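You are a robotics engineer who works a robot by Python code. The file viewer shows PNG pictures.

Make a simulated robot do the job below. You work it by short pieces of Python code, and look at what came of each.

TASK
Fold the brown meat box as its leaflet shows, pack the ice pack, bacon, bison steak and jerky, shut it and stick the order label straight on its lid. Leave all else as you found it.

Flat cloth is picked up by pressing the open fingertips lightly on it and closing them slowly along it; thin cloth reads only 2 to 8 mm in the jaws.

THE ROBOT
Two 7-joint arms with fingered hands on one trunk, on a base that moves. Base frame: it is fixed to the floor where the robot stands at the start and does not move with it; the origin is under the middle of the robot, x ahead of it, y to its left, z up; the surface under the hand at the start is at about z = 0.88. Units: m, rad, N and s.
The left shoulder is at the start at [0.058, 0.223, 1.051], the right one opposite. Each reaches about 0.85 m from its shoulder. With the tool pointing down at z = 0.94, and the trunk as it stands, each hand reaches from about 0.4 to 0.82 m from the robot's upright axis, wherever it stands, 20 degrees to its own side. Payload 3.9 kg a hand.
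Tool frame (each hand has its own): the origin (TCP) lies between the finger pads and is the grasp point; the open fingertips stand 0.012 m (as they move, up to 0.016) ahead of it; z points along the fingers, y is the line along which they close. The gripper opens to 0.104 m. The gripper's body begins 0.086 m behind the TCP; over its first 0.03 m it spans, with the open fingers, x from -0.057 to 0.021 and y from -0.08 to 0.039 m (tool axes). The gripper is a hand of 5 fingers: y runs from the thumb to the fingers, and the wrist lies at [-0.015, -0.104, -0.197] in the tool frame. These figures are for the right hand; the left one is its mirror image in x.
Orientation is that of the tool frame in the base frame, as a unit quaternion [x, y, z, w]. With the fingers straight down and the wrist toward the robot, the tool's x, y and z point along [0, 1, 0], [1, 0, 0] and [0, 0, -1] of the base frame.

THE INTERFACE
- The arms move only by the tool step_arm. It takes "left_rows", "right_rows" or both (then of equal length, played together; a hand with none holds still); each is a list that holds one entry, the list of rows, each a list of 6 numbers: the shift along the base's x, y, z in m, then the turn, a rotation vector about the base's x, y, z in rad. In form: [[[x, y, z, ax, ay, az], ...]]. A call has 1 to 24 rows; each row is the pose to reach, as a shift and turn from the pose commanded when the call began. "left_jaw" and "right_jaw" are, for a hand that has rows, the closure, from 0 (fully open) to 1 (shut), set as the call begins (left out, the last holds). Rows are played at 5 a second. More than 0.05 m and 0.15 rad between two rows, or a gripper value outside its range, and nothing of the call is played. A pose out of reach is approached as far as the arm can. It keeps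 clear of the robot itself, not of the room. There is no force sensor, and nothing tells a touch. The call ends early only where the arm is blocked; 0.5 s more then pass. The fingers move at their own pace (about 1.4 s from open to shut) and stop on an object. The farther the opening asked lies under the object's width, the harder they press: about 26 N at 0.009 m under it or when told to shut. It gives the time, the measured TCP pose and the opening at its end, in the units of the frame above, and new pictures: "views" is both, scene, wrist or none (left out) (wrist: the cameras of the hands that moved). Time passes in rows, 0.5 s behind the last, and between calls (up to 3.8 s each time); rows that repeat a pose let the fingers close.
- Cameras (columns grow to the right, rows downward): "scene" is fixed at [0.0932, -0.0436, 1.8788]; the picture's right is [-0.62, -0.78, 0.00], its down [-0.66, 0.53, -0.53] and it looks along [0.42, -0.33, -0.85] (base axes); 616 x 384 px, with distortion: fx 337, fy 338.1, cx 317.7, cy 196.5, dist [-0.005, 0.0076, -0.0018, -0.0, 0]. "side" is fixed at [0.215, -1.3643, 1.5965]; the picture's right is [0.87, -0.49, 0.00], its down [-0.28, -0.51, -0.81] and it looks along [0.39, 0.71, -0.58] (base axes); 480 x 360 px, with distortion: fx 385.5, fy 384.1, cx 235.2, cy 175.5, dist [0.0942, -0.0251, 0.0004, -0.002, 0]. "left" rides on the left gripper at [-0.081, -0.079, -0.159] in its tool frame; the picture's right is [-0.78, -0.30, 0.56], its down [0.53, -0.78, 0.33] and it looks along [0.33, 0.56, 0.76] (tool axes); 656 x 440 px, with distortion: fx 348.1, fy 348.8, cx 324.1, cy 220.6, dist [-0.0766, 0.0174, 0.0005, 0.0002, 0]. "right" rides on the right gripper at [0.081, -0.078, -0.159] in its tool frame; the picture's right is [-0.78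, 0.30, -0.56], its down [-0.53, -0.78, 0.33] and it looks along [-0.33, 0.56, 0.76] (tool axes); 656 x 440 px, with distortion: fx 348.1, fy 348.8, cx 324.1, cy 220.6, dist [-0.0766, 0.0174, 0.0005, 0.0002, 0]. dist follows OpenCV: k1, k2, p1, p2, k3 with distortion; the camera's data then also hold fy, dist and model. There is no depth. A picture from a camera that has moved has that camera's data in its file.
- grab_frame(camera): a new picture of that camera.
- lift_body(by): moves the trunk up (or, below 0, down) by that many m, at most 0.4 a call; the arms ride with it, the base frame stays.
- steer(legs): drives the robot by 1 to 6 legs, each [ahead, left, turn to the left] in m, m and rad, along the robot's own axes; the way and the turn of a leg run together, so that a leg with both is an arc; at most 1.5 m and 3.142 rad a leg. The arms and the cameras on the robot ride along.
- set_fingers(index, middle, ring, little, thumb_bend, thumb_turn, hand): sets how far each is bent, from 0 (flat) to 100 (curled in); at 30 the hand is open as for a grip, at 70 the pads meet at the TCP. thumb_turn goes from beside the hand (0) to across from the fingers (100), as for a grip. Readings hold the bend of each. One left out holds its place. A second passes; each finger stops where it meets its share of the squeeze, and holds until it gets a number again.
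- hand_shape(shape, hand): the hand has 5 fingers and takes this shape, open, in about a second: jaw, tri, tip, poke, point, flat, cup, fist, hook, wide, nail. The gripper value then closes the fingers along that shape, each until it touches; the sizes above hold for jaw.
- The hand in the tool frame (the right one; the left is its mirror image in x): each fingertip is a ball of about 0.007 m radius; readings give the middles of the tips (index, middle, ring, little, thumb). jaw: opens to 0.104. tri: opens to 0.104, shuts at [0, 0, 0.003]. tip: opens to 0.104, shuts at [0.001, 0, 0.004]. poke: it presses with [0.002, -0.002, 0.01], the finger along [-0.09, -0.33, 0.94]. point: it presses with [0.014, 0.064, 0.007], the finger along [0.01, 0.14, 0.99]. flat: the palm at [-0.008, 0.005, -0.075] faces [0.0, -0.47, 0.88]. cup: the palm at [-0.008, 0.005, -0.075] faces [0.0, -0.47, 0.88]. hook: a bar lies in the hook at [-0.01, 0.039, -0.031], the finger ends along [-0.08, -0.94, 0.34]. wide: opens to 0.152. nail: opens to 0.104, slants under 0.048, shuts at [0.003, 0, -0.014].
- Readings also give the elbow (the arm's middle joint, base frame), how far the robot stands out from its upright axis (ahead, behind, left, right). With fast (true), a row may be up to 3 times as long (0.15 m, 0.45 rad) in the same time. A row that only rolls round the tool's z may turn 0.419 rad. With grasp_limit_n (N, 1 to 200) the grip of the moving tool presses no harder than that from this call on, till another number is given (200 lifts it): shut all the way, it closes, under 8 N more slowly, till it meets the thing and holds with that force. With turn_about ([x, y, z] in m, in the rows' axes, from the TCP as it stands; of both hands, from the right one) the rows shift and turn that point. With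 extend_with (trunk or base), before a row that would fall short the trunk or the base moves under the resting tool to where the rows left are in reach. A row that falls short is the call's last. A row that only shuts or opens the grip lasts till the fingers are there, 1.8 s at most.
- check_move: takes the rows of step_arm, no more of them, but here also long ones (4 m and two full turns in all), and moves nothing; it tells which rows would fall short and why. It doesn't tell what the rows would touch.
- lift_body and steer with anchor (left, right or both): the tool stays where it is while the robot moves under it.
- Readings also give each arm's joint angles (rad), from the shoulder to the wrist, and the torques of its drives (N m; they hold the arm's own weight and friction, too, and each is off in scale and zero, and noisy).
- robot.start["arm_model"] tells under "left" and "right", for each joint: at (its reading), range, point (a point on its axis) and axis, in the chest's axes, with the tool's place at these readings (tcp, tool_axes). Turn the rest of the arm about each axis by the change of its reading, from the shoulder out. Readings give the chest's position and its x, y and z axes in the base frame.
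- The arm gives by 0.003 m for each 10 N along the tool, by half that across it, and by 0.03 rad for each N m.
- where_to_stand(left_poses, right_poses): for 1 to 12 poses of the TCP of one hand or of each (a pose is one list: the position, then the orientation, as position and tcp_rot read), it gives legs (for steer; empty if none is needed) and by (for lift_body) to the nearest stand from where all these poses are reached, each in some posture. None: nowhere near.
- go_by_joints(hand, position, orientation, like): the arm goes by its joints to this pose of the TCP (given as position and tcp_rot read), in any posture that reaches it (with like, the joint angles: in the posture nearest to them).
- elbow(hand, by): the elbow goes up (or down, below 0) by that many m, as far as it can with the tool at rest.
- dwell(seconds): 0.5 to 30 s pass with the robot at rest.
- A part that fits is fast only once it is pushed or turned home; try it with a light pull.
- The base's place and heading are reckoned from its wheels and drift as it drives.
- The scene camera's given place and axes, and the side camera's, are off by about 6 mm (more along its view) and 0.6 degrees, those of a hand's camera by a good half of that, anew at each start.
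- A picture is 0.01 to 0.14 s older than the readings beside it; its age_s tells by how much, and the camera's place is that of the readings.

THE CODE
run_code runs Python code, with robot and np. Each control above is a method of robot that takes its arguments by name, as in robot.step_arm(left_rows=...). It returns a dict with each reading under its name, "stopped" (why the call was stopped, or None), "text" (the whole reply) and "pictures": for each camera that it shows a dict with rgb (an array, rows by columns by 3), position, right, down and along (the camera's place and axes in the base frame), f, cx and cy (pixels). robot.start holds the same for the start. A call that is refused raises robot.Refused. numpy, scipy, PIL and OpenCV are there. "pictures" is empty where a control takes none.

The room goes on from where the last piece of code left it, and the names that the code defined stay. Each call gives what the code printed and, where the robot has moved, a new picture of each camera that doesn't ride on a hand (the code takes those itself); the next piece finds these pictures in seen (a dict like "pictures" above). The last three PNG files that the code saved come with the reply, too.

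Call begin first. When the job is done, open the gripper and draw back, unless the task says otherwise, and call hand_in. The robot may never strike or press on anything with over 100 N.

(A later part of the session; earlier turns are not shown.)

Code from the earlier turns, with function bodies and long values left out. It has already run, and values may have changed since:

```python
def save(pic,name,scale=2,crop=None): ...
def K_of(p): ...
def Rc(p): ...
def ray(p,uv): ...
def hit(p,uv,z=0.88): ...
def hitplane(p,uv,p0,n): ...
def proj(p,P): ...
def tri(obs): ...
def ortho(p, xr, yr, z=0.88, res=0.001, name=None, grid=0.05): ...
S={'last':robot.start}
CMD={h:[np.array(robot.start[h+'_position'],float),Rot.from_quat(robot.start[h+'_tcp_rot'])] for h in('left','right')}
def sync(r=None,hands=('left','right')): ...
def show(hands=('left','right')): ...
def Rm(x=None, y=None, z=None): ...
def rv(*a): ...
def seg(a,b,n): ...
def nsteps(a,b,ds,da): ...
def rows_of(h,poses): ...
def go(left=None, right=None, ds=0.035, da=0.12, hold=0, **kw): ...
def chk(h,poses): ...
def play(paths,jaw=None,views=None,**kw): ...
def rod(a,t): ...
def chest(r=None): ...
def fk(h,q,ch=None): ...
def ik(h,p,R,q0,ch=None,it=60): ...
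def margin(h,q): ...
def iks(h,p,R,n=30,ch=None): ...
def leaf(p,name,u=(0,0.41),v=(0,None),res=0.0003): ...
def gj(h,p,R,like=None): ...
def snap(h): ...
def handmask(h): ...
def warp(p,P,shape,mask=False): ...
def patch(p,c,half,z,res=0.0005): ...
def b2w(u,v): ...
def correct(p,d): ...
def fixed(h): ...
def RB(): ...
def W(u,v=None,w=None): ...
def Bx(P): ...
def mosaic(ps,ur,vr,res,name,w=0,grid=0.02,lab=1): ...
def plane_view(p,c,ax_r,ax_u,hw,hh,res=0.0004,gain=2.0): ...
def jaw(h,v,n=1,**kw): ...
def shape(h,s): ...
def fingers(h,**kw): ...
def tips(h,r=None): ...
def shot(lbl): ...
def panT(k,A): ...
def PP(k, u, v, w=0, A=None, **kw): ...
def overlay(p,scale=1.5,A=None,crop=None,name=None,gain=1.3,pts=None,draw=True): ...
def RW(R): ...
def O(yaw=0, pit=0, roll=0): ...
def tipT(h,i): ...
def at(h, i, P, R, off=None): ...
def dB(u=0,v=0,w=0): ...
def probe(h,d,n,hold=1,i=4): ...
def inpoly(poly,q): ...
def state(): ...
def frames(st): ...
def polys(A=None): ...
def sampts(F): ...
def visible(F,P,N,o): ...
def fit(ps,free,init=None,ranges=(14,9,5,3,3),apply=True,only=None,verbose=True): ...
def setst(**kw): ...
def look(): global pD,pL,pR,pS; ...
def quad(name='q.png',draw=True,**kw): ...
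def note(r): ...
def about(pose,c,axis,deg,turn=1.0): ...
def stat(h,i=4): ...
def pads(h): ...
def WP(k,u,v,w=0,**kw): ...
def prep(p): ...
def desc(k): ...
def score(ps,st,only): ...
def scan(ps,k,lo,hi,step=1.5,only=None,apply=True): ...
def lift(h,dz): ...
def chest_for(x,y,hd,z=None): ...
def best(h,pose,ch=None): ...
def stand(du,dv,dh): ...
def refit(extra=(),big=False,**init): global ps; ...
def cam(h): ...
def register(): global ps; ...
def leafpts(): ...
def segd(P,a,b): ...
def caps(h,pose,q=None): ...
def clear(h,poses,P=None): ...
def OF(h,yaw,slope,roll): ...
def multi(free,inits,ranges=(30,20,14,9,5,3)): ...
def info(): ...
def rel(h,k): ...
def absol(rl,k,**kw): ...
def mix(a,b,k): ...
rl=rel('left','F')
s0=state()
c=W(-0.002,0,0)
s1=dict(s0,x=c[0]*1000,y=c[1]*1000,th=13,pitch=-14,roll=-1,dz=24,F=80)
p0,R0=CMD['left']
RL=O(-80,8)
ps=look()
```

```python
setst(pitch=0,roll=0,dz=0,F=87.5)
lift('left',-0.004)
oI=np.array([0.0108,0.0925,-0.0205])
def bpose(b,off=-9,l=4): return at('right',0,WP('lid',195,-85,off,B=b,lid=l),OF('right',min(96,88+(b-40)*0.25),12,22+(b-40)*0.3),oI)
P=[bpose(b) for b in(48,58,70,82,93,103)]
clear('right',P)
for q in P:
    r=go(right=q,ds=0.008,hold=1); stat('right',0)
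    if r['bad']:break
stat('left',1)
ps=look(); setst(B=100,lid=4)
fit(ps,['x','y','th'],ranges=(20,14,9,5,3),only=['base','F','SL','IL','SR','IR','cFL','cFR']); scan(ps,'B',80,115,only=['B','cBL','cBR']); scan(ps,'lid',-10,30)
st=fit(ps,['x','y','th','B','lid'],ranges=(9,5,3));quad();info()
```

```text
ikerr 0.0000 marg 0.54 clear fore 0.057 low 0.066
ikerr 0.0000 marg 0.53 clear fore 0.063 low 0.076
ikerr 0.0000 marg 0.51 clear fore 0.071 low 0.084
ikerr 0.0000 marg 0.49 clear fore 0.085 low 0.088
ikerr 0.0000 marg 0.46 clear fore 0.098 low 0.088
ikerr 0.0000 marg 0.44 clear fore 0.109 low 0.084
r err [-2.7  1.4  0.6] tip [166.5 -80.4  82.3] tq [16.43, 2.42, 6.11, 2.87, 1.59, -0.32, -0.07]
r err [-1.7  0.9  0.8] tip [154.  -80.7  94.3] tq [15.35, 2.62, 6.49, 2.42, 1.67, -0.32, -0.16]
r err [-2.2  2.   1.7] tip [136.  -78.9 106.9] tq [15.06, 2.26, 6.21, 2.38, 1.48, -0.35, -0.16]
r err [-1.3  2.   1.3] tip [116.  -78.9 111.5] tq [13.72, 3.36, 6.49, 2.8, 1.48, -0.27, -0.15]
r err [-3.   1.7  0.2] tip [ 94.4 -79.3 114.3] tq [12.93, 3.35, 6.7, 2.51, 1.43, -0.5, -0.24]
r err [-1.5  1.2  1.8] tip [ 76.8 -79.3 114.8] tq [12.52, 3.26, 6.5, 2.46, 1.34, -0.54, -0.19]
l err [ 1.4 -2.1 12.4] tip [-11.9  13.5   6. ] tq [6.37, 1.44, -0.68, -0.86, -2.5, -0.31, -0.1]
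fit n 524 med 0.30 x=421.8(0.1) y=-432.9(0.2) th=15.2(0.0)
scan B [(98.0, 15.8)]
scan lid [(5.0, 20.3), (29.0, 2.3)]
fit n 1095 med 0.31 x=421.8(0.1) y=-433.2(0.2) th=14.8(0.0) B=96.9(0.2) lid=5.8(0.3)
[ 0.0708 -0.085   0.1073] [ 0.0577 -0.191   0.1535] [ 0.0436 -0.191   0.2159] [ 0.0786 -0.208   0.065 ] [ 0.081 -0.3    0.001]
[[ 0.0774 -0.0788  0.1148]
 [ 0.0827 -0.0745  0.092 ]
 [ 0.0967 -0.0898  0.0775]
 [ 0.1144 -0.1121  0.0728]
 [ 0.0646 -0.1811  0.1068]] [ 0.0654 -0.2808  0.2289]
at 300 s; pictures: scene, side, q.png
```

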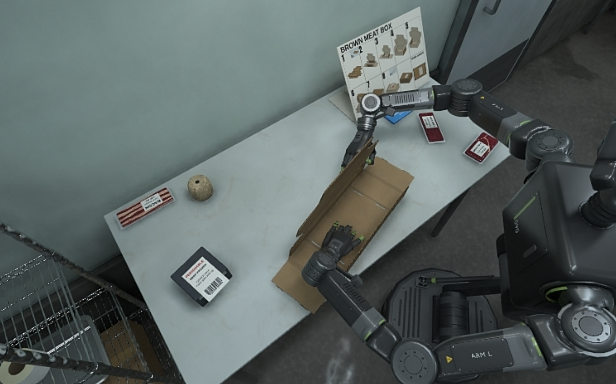

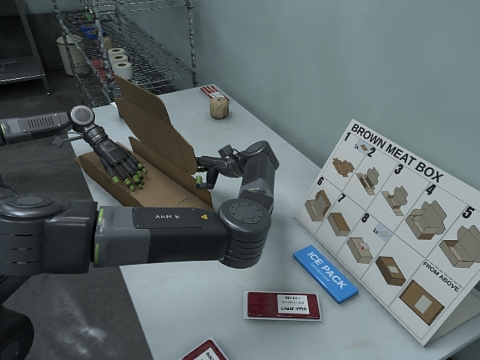

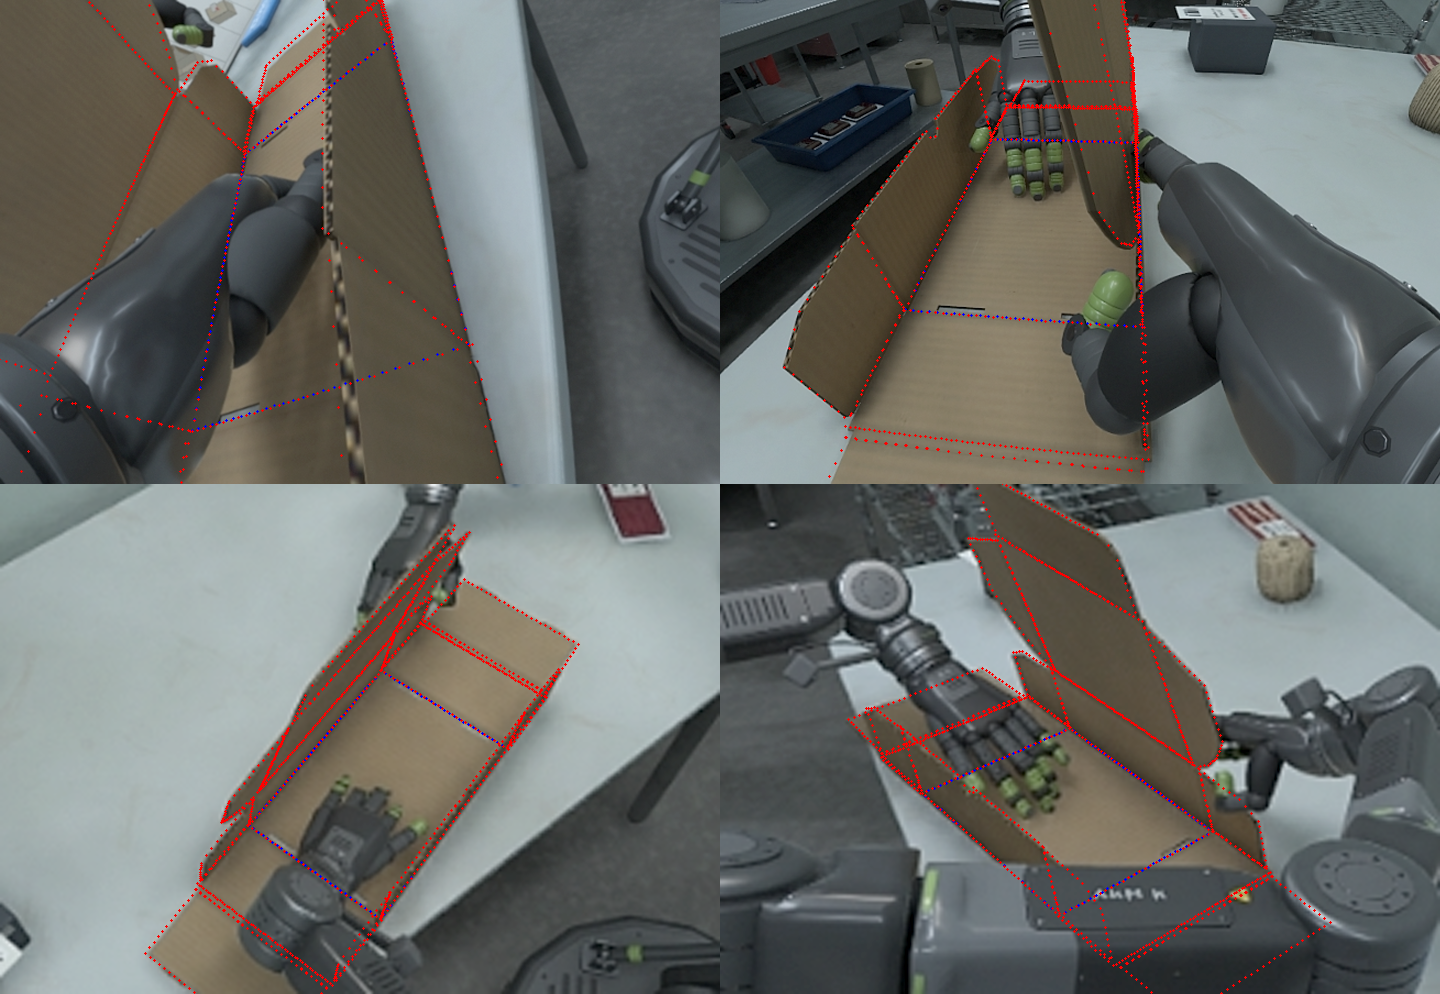

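```python
for b in(109,116):
    r=go(right=bpose(b),ds=0.008,hold=1); stat('right',0)
BASEP=['base','F','SL','IL','SR','IR','cFL','cFR']
def meas(b,l=5,rng=20):
    global ps
    ps=look(); setst(B=b,lid=l)
    fit(ps,['x','y','th'],ranges=(20,14,9,5,3),only=BASEP,verbose=False); scan(ps,'B',b-rng,b+rng,only=['B','cBL','cBR']); scan(ps,'lid',-15,30)
    return fit(ps,['x','y','th','B','lid'],ranges=(9,5,3))
meas(110); quad('q1.png')
go(right=[bpose(b) for b in(105,95,85,75,65,55)],ds=0.012,hold=1)
meas(65,0); quad()
```

```text
r err [-1.6  1.3  1.7] tip [ 64.  -79.7 113. ] tq [12.34, 3.6, 6.17, 2.35, 0.92, -0.69, -0.13]
r err [-2.5  0.2  0.7] tip [ 50.9 -81.  107.7] tq [10.78, 4.37, 6.0, 2.44, 0.92, -0.7, -0.14]
scan B [(115.5, 18.1), (129.0, 12.0)]
scan lid [(4.5, 18.1)]
fit n 1000 med 0.43 x=423.0(0.1) y=-433.4(0.2) th=15.0(0.0) B=116.5(0.1) lid=2.8(0.3)
scan B [(73.5, 13.2)]
scan lid [(-3.0, 20.7), (30.0, -0.8)]
fit n 1145 med 0.22 x=422.3(0.1) y=-433.1(0.2) th=15.0(0.0) B=72.5(0.2) lid=-1.4(0.3)
at 307 s; pictures: scene, side, q1.png, q.png
```

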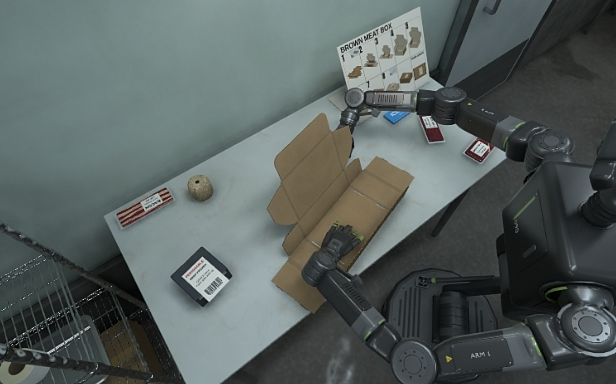

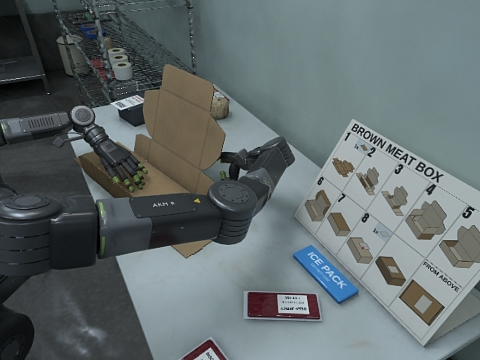

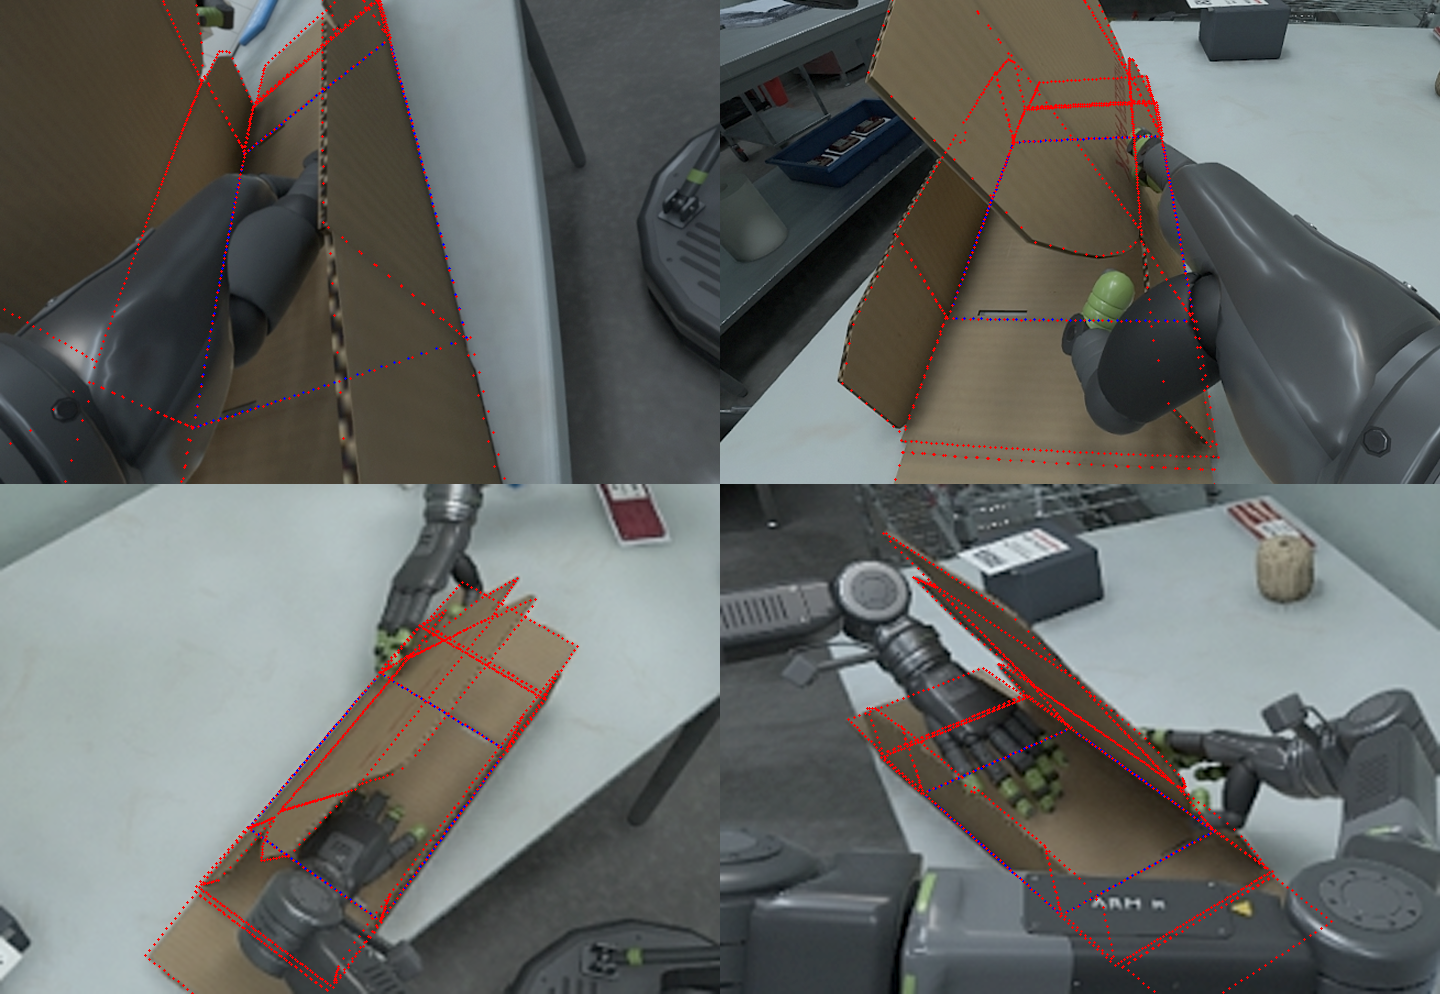

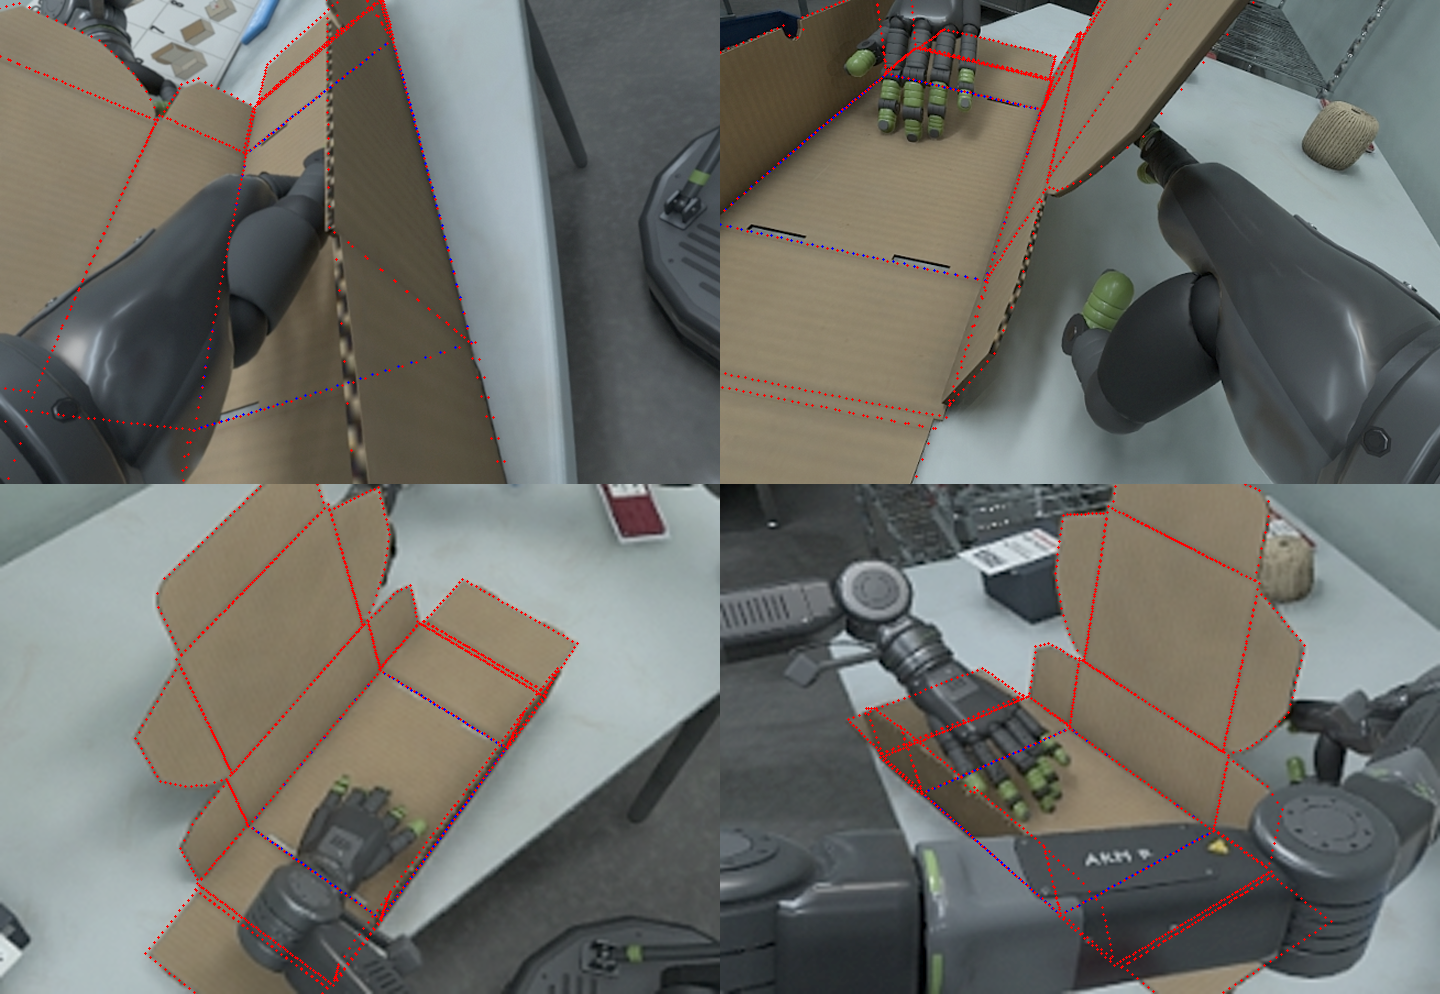

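```python
go(left=(CMD['left'][0]+[0,0,0.03],None),ds=0.01); lift('left',0.09)
RL=O(-25,3)
P=[at('left',1,W(-0.115,-0.05,0.11),RL),at('left',1,W(-0.115,-0.05,0.011),RL),at('left',1,W(-0.098,-0.05,0.011),RL)]
print(chk('left',P)); print(Bx(P[-1][0]+RL.apply(S['last']['left_fingertips']))*1000)
```

```text
every row is in reach
left fingertips at the last pose, as now bent (base frame): [[0.327, -0.522, 0.892], [0.341, -0.506, 0.892], [0.335, -0.487, 0.894], [0.338, -0.464, 0.92], [0.308, -0.552, 0.937]]
[[-115.6752  -61.067    11.5071]
 [ -98.      -50.       11.    ]
 [ -99.0564  -30.6396   13.425 ]
 [ -89.6656   -9.4203   39.3366]
 [-141.4506  -85.3489   55.0813]]
at 309 s; pictures: scene, side
```

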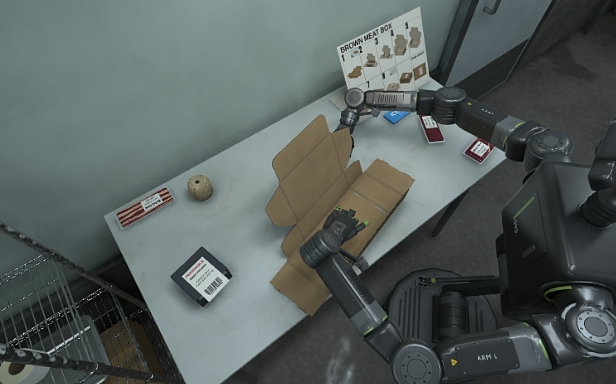

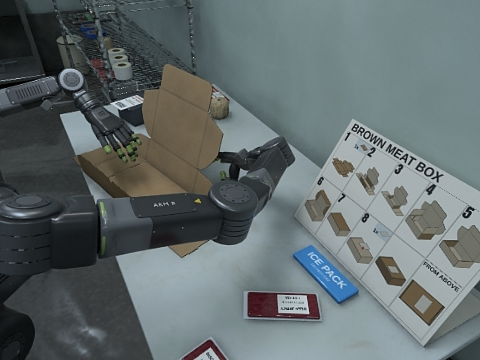

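```python
fingers('left',little=35,index=15)
ps=look(); st=fit(ps,['x','y','th','B','lid','pitch','dz','roll','F'],ranges=(14,9,5,3),apply=False)
setst(x=st['x'],y=st['y'],th=st['th'])
RL=O(-15,3)
P=[at('left',1,W(-0.12,-0.05,0.11),RL),at('left',1,W(-0.12,-0.05,0.011),RL),at('left',1,W(-0.099,-0.05,0.011),RL)]
print(chk('left',P)); print(Bx(P[-1][0]+RL.apply(S['last']['left_fingertips']))*1000); quad(A=st)
```

```text
fit n 1233 med 0.21 x=417.3(0.1) y=-426.3(0.2) th=14.2(0.0) B=70.6(0.2) lid=-0.3(0.3) pitch=-0.3(0.1) dz=-1.8(0.1) roll=0.1(0.0) F=87.4(0.2)
every row is in reach
left fingertips at the last pose, as now bent (base frame): [[0.332, -0.517, 0.898], [0.334, -0.498, 0.892], [0.325, -0.481, 0.894], [0.307, -0.462, 0.906], [0.309, -0.549, 0.937]]
[[-105.0077  -68.0605   17.2495]
 [ -99.      -50.       11.    ]
 [-103.4022  -31.1172   13.425 ]
 [-116.2412   -8.1103   25.4808]
 [-135.6522  -92.357    55.0813]]
at 311 s; pictures: scene, side, q.png
```

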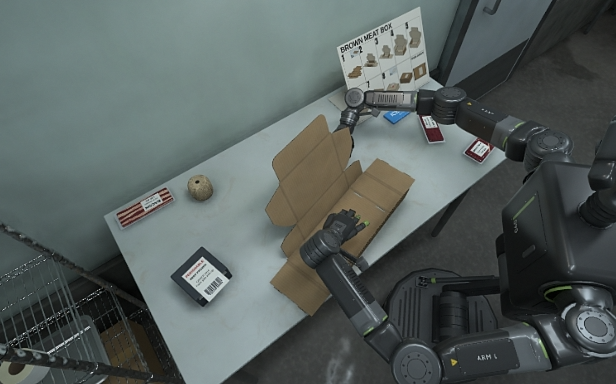

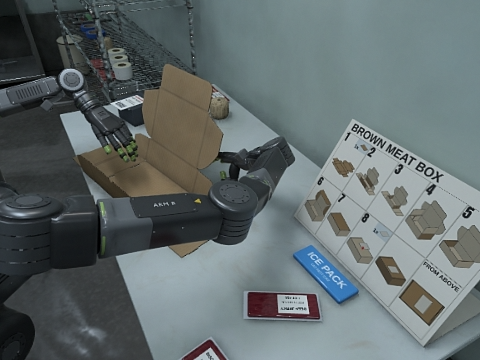

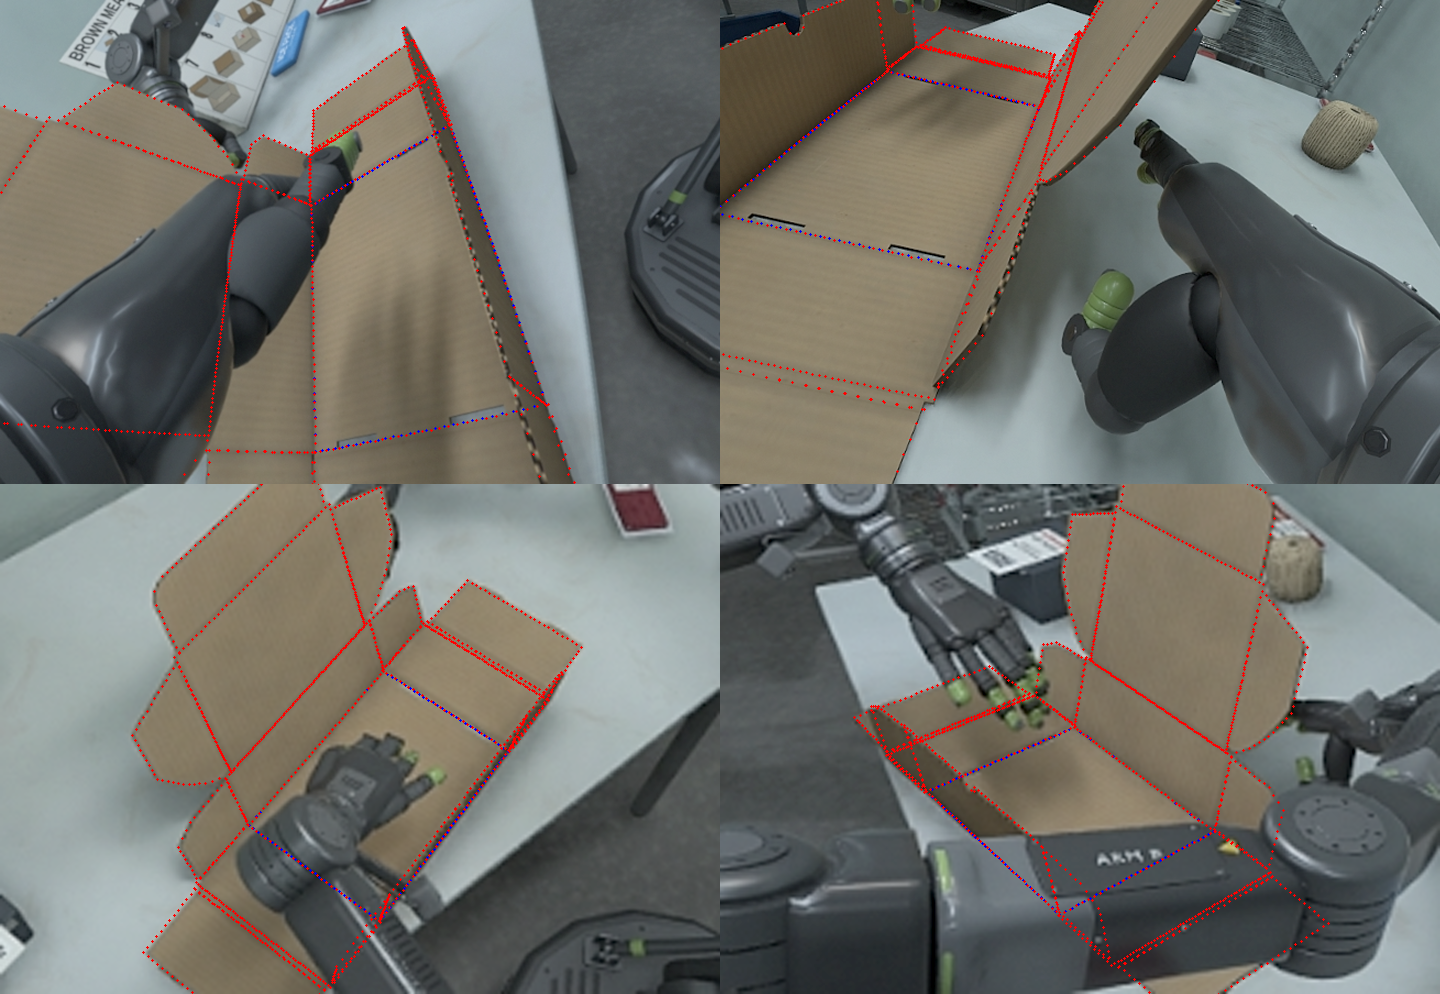

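```python
go(left=P[0],ds=0.025); go(left=P[1:],ds=0.012,hold=1); stat('left',1)
for b in(72,88,102,114,124,132):
    r=go(right=bpose(b),ds=0.008,hold=1); stat('right',0)
meas(130); stat('left',1); quad()
```

```text
l err [ 0.5  1.4 -0.8] tip [-98.5 -48.9  10.2] tq [8.72, 0.02, 4.71, 1.39, -0.81, 0.62, -0.06]
r err [-1.7  1.7 -0.8] tip [133.  -77.2 108.6] tq [14.11, 3.53, 6.2, 2.13, 1.06, 0.05, 0.03]
r err [-1.9  1.2  0.7] tip [111.9 -76.1 124.3] tq [13.15, 3.31, 6.38, 1.83, 1.09, -0.15, -0.09]
r err [-0.5  1.7  0.1] tip [ 92.  -73.9 127.1] tq [12.13, 3.41, 6.36, 2.06, 0.91, -0.29, -0.09]
r err [-3.2  2.   0.4] tip [ 70.6 -74.2 120.3] tq [10.98, 3.52, 6.17, 2.0, 0.95, -0.41, -0.12]
r err [-1.9  1.2  0.7] tip [ 56.2 -75.6 112.8] tq [10.54, 3.5, 5.87, 2.86, 0.95, -0.67, -0.1]
r err [-0.4  0.8 -0.8] tip [ 45.5 -75.8 101.5] tq [9.76, 4.15, 5.78, 2.84, 0.86, -0.78, -0.14]
scan B [(128.0, 12.3), (116.0, 6.9), (147.5, 6.8)]
scan lid [(4.5, 15.6), (-15.0, 2.7)]
fit n 766 med 0.56 x=419.0(0.3) y=-430.3(0.3) th=8.5(0.1) B=127.7(0.3) lid=4.7(0.5)
l err [0.2 1.9 0.1] tip [-100.6  -55.7    7.1] tq [9.4, -0.7, 4.95, 0.88, -0.86, 0.51, -0.06]
at 326 s; pictures: scene, side, q.png
```

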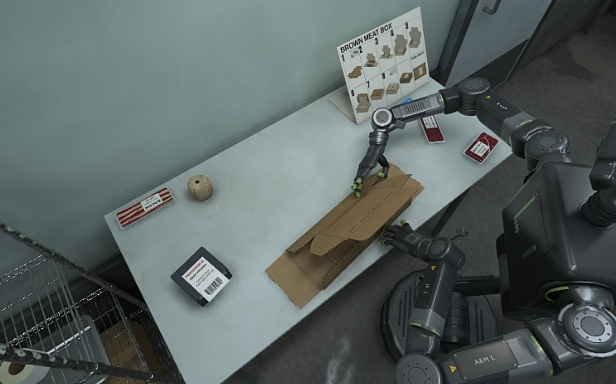

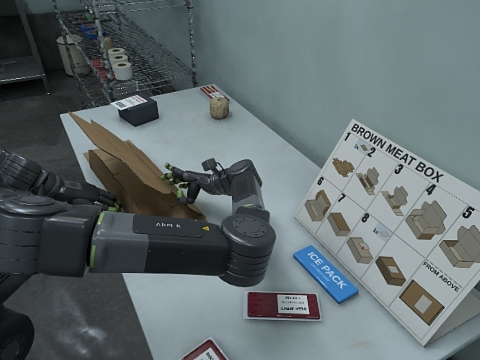

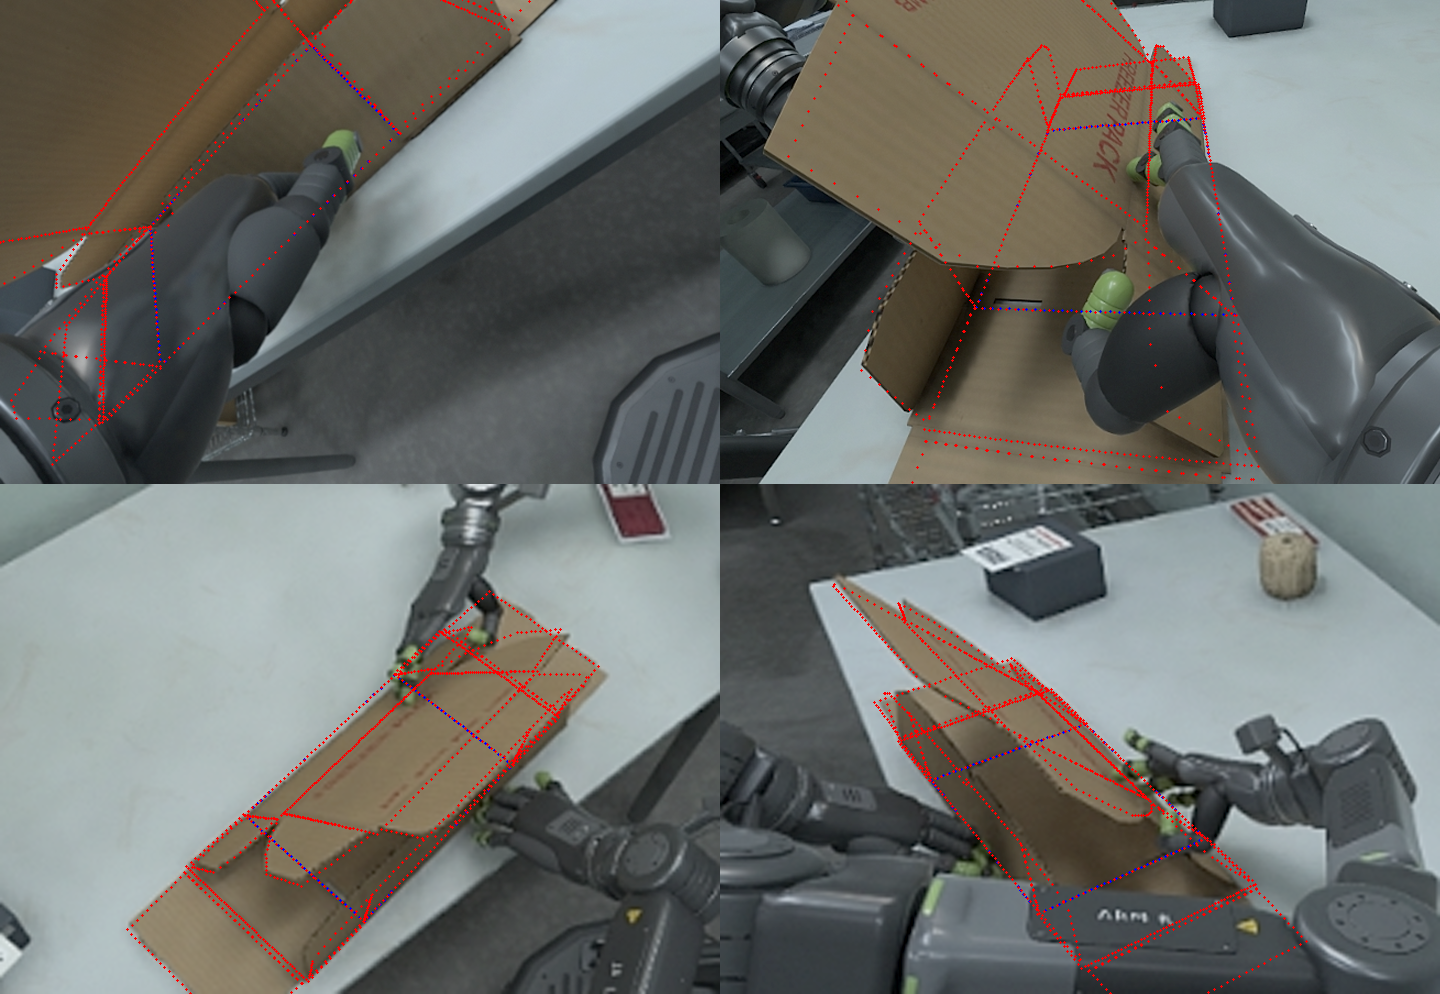

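```python
multi(['x','y','th','B','lid','F'],[{'th':t,'B':b,'x':x_} for t in(5,7) for b in(126,132) for x_ in(414,)],ranges=(14,9,5,3))
st=fit(ps,['x','y','th','B','lid','F','pitch','roll','dz','DR','T'],ranges=(9,5,3),apply=False); quad(A=st); print(Bx(tips('right'))*1000, S['last']['right_bend'])
```

```text
fit n 951 med 0.27 x=413.3(0.2) y=-431.8(0.2) th=6.7(0.0) B=129.2(0.2) lid=-1.9(0.4) F=99.2(0.3) pitch=-0.5(0.1) roll=-0.1(0.1) dz=-0.7(0.2) DR=5.4(0.7) T=8.6(1.2)
[[  59.5275  -64.4678  101.4603]
 [  42.5509  -66.7909   69.2429]
 [  58.9918  -80.2112   49.4581]
 [  77.1666 -101.916    42.6182]
 [  39.354  -174.1034   84.4939]] [0.0, 4.0, 9.0, 11.0, 100.0, 100.0]
at 326 s; pictures: q.png
```

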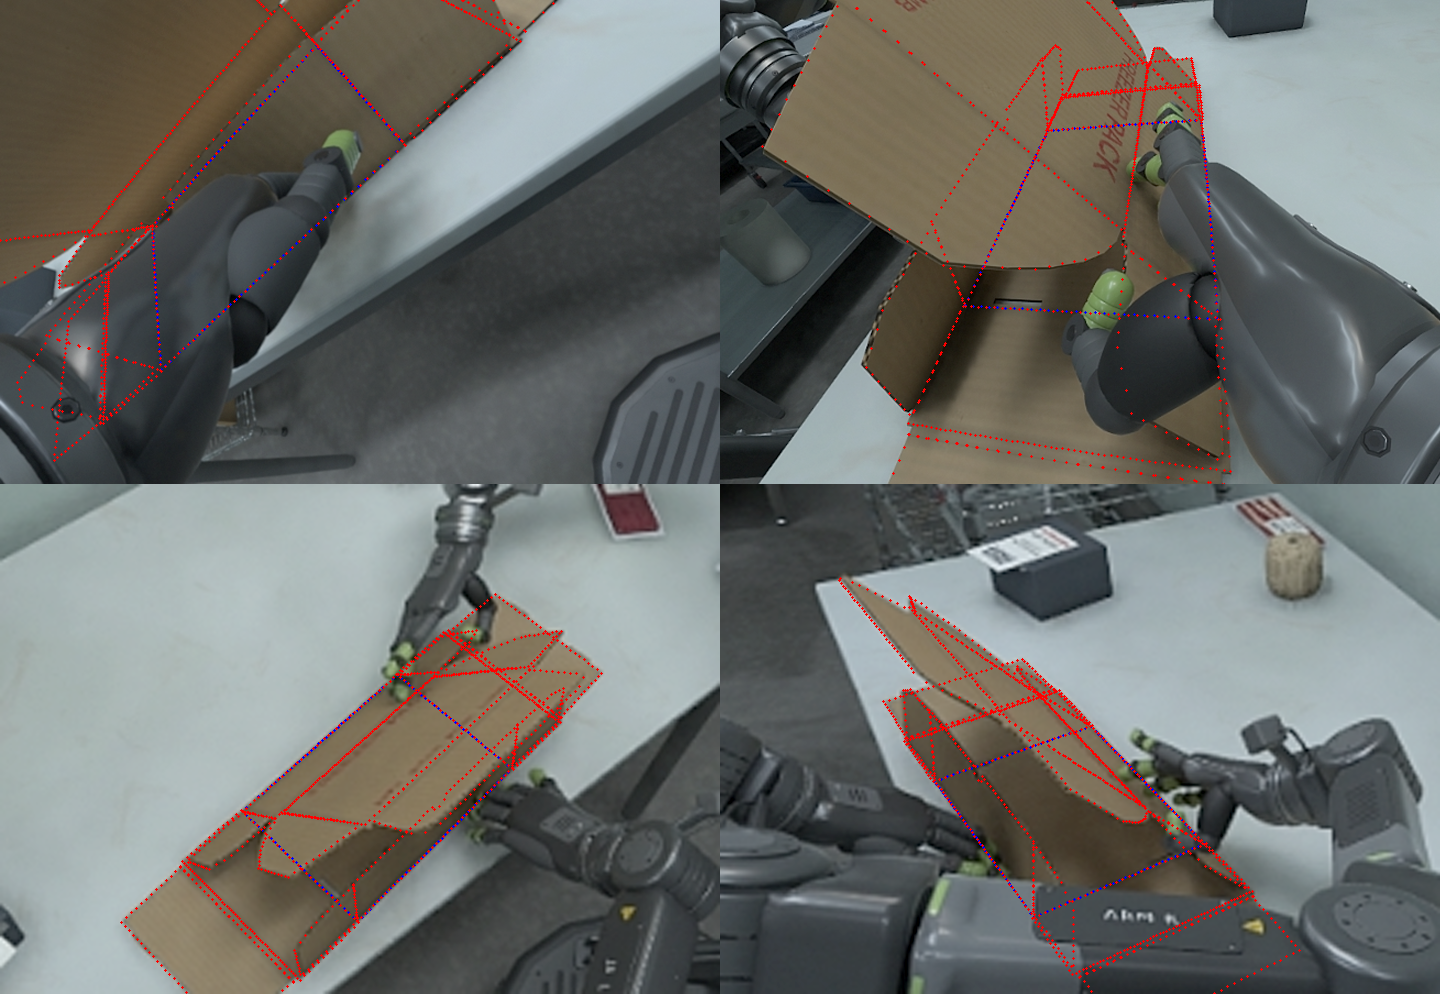

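```python
setst(**{k:st[k] for k in('x','y','th','B','F')},lid=0)
go(right=(CMD['right'][0]+dB(-0.005,0,-0.007),None),ds=0.004,hold=2)
ps=look(); st=fit(ps,['x','y','th','B','lid','F','T','DR'],init={'B':133},ranges=(9,5,3))
p0,R0=CMD['right']; c=W(0.0865,0,0)
go(right=[(about((tips('right')[1],R0),c,dB(0,1,0),a)[0]-tips('right')[1]+p0,R0) for a in(10,20,30,40,50,62)],ds=0.012,hold=1)
setst(F=88,T=0,DR=0); meas(88,0); fit(ps,['x','y','th','B','lid','F','T','DR'],ranges=(5,3)); quad()
```

```text
fit n 910 med 0.29 x=419.7(0.2) y=-427.1(0.2) th=4.6(0.0) B=136.1(0.2) lid=-2.8(0.4) F=97.9(0.4) T=6.6(1.2) DR=4.4(0.7)
scan B [(83.0, 14.9), (105.5, 5.7)]
scan lid [(4.5, 17.1), (25.5, 2.6), (-7.5, 2.2)]
fit n 1039 med 0.29 x=420.8(0.2) y=-428.3(0.3) th=4.7(0.0) B=84.3(0.2) lid=2.3(0.3)
fit n 1060 med 0.22 x=421.0(0.2) y=-428.0(0.3) th=4.7(0.0) B=84.4(0.2) lid=2.3(0.4) F=81.7(0.5) T=-0.4(1.1) DR=2.5(1.5)
at 331 s; pictures: scene, side, q.png
```

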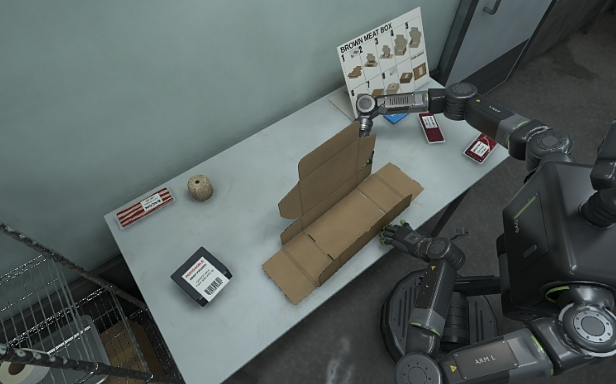

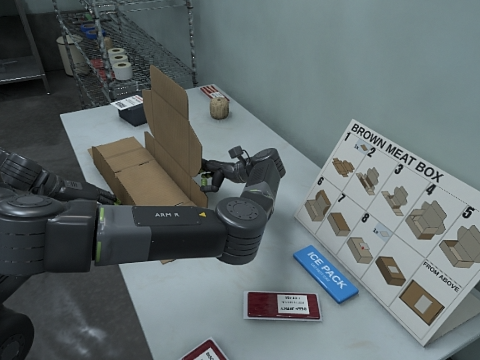

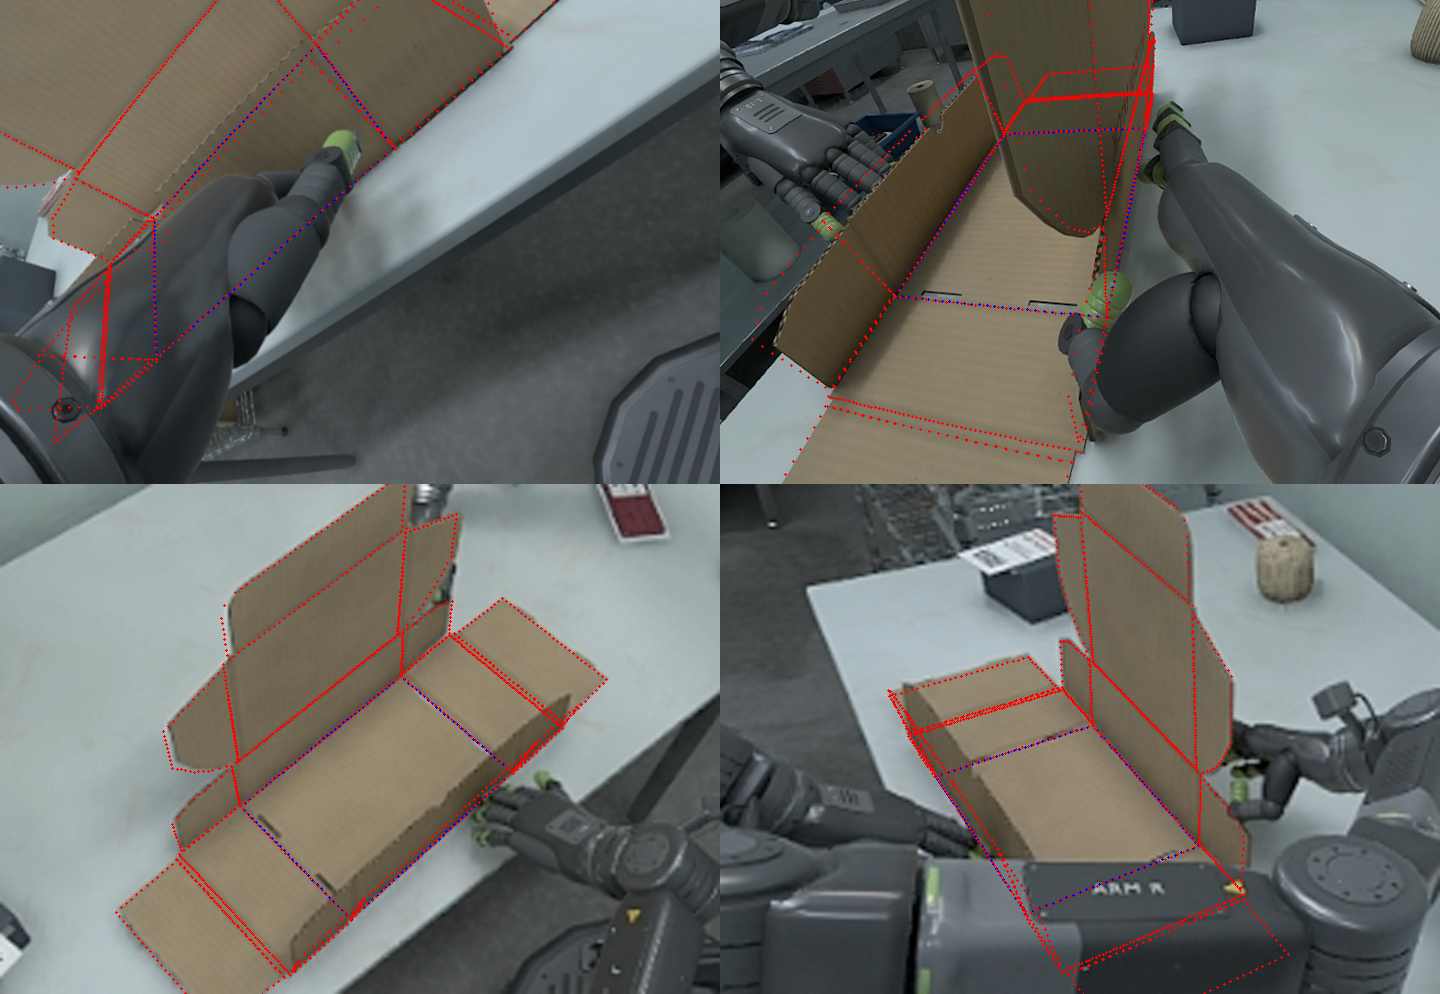

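```python
print(Bx(tips('right'))*1000)
P=[(CMD['right'][0]+dB(0.01,-0.08,0.01),CMD['right'][1])]
P.append(at('right',0,W(0.08,-0.26,0.16),OF('right',75,20,20),oI)); P.append((W(-0.05,-0.27,0.17),O(50,0)))
clear('right',P)
go(right=P[0],left=(CMD['left'][0]+dB(-0.02,0,0.01),None),ds=0.015)
go(right=P[1:],left=[(CMD['left'][0]+dB(0,0.02,0.12),None),(W(-0.15,0.15,0.18),O(-20,0))],ds=0.03,hold=1)
setst(F=97); meas(88,0); scan(ps,'F',75,110); st=fit(ps,['x','y','th','B','lid','F','T','DR','DL','cFL','cFR','cBL','cBR','SL','SR','IL','IR'],ranges=(5,3),apply=False); quad()
```

```text
[[ 125.6382  -65.2974  109.835 ]
 [ 112.3845  -68.8567   74.4633]
 [ 125.5768  -82.0515   58.0286]
 [ 144.9356 -102.2077   51.1738]
 [ 108.8789 -176.7637   93.4991]]
ikerr 0.0002 marg 0.34 clear fore 0.065 low 0.070
ikerr 0.0000 marg 0.54 clear palmL 0.227 low 0.166
ikerr 0.0183 marg 0.00 clear palmL 0.362 low 0.225
!! right hand out of reach, approached as far as the arm can row 12 (row 12: joint 4 at its end (1 is at the shoulder); short by 0.01 m and 0.035 rad)
scan B [(83.0, 9.5), (105.5, 5.2)]
scan lid [(7.5, 24.2), (-15.0, -2.0)]
fit n 1276 med 0.06 x=420.0(0.1) y=-428.2(0.2) th=4.9(0.0) B=86.6(0.2) lid=1.6(0.4)
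scan F [(97.5, 28.9), (81.0, 22.3)]
fit n 1287 med 0.06 x=420.0(0.1) y=-428.3(0.2) th=4.9(0.0) B=86.5(0.3) lid=1.0(0.4) F=97.6(0.1) T=1.8(1.0) DR=5.8(0.7) DL=0.5(1.1) cFL=-1.3(0.5) cFR=-2.2(0.3) cBL=-0.4(1.3) cBR=-0.7(0.5) SL=1.1(0.7) SR=1.7(0.5) IL=-0.7(1.6) IR=-0.2(1.6)
at 336 s; pictures: scene, side, q.png
```

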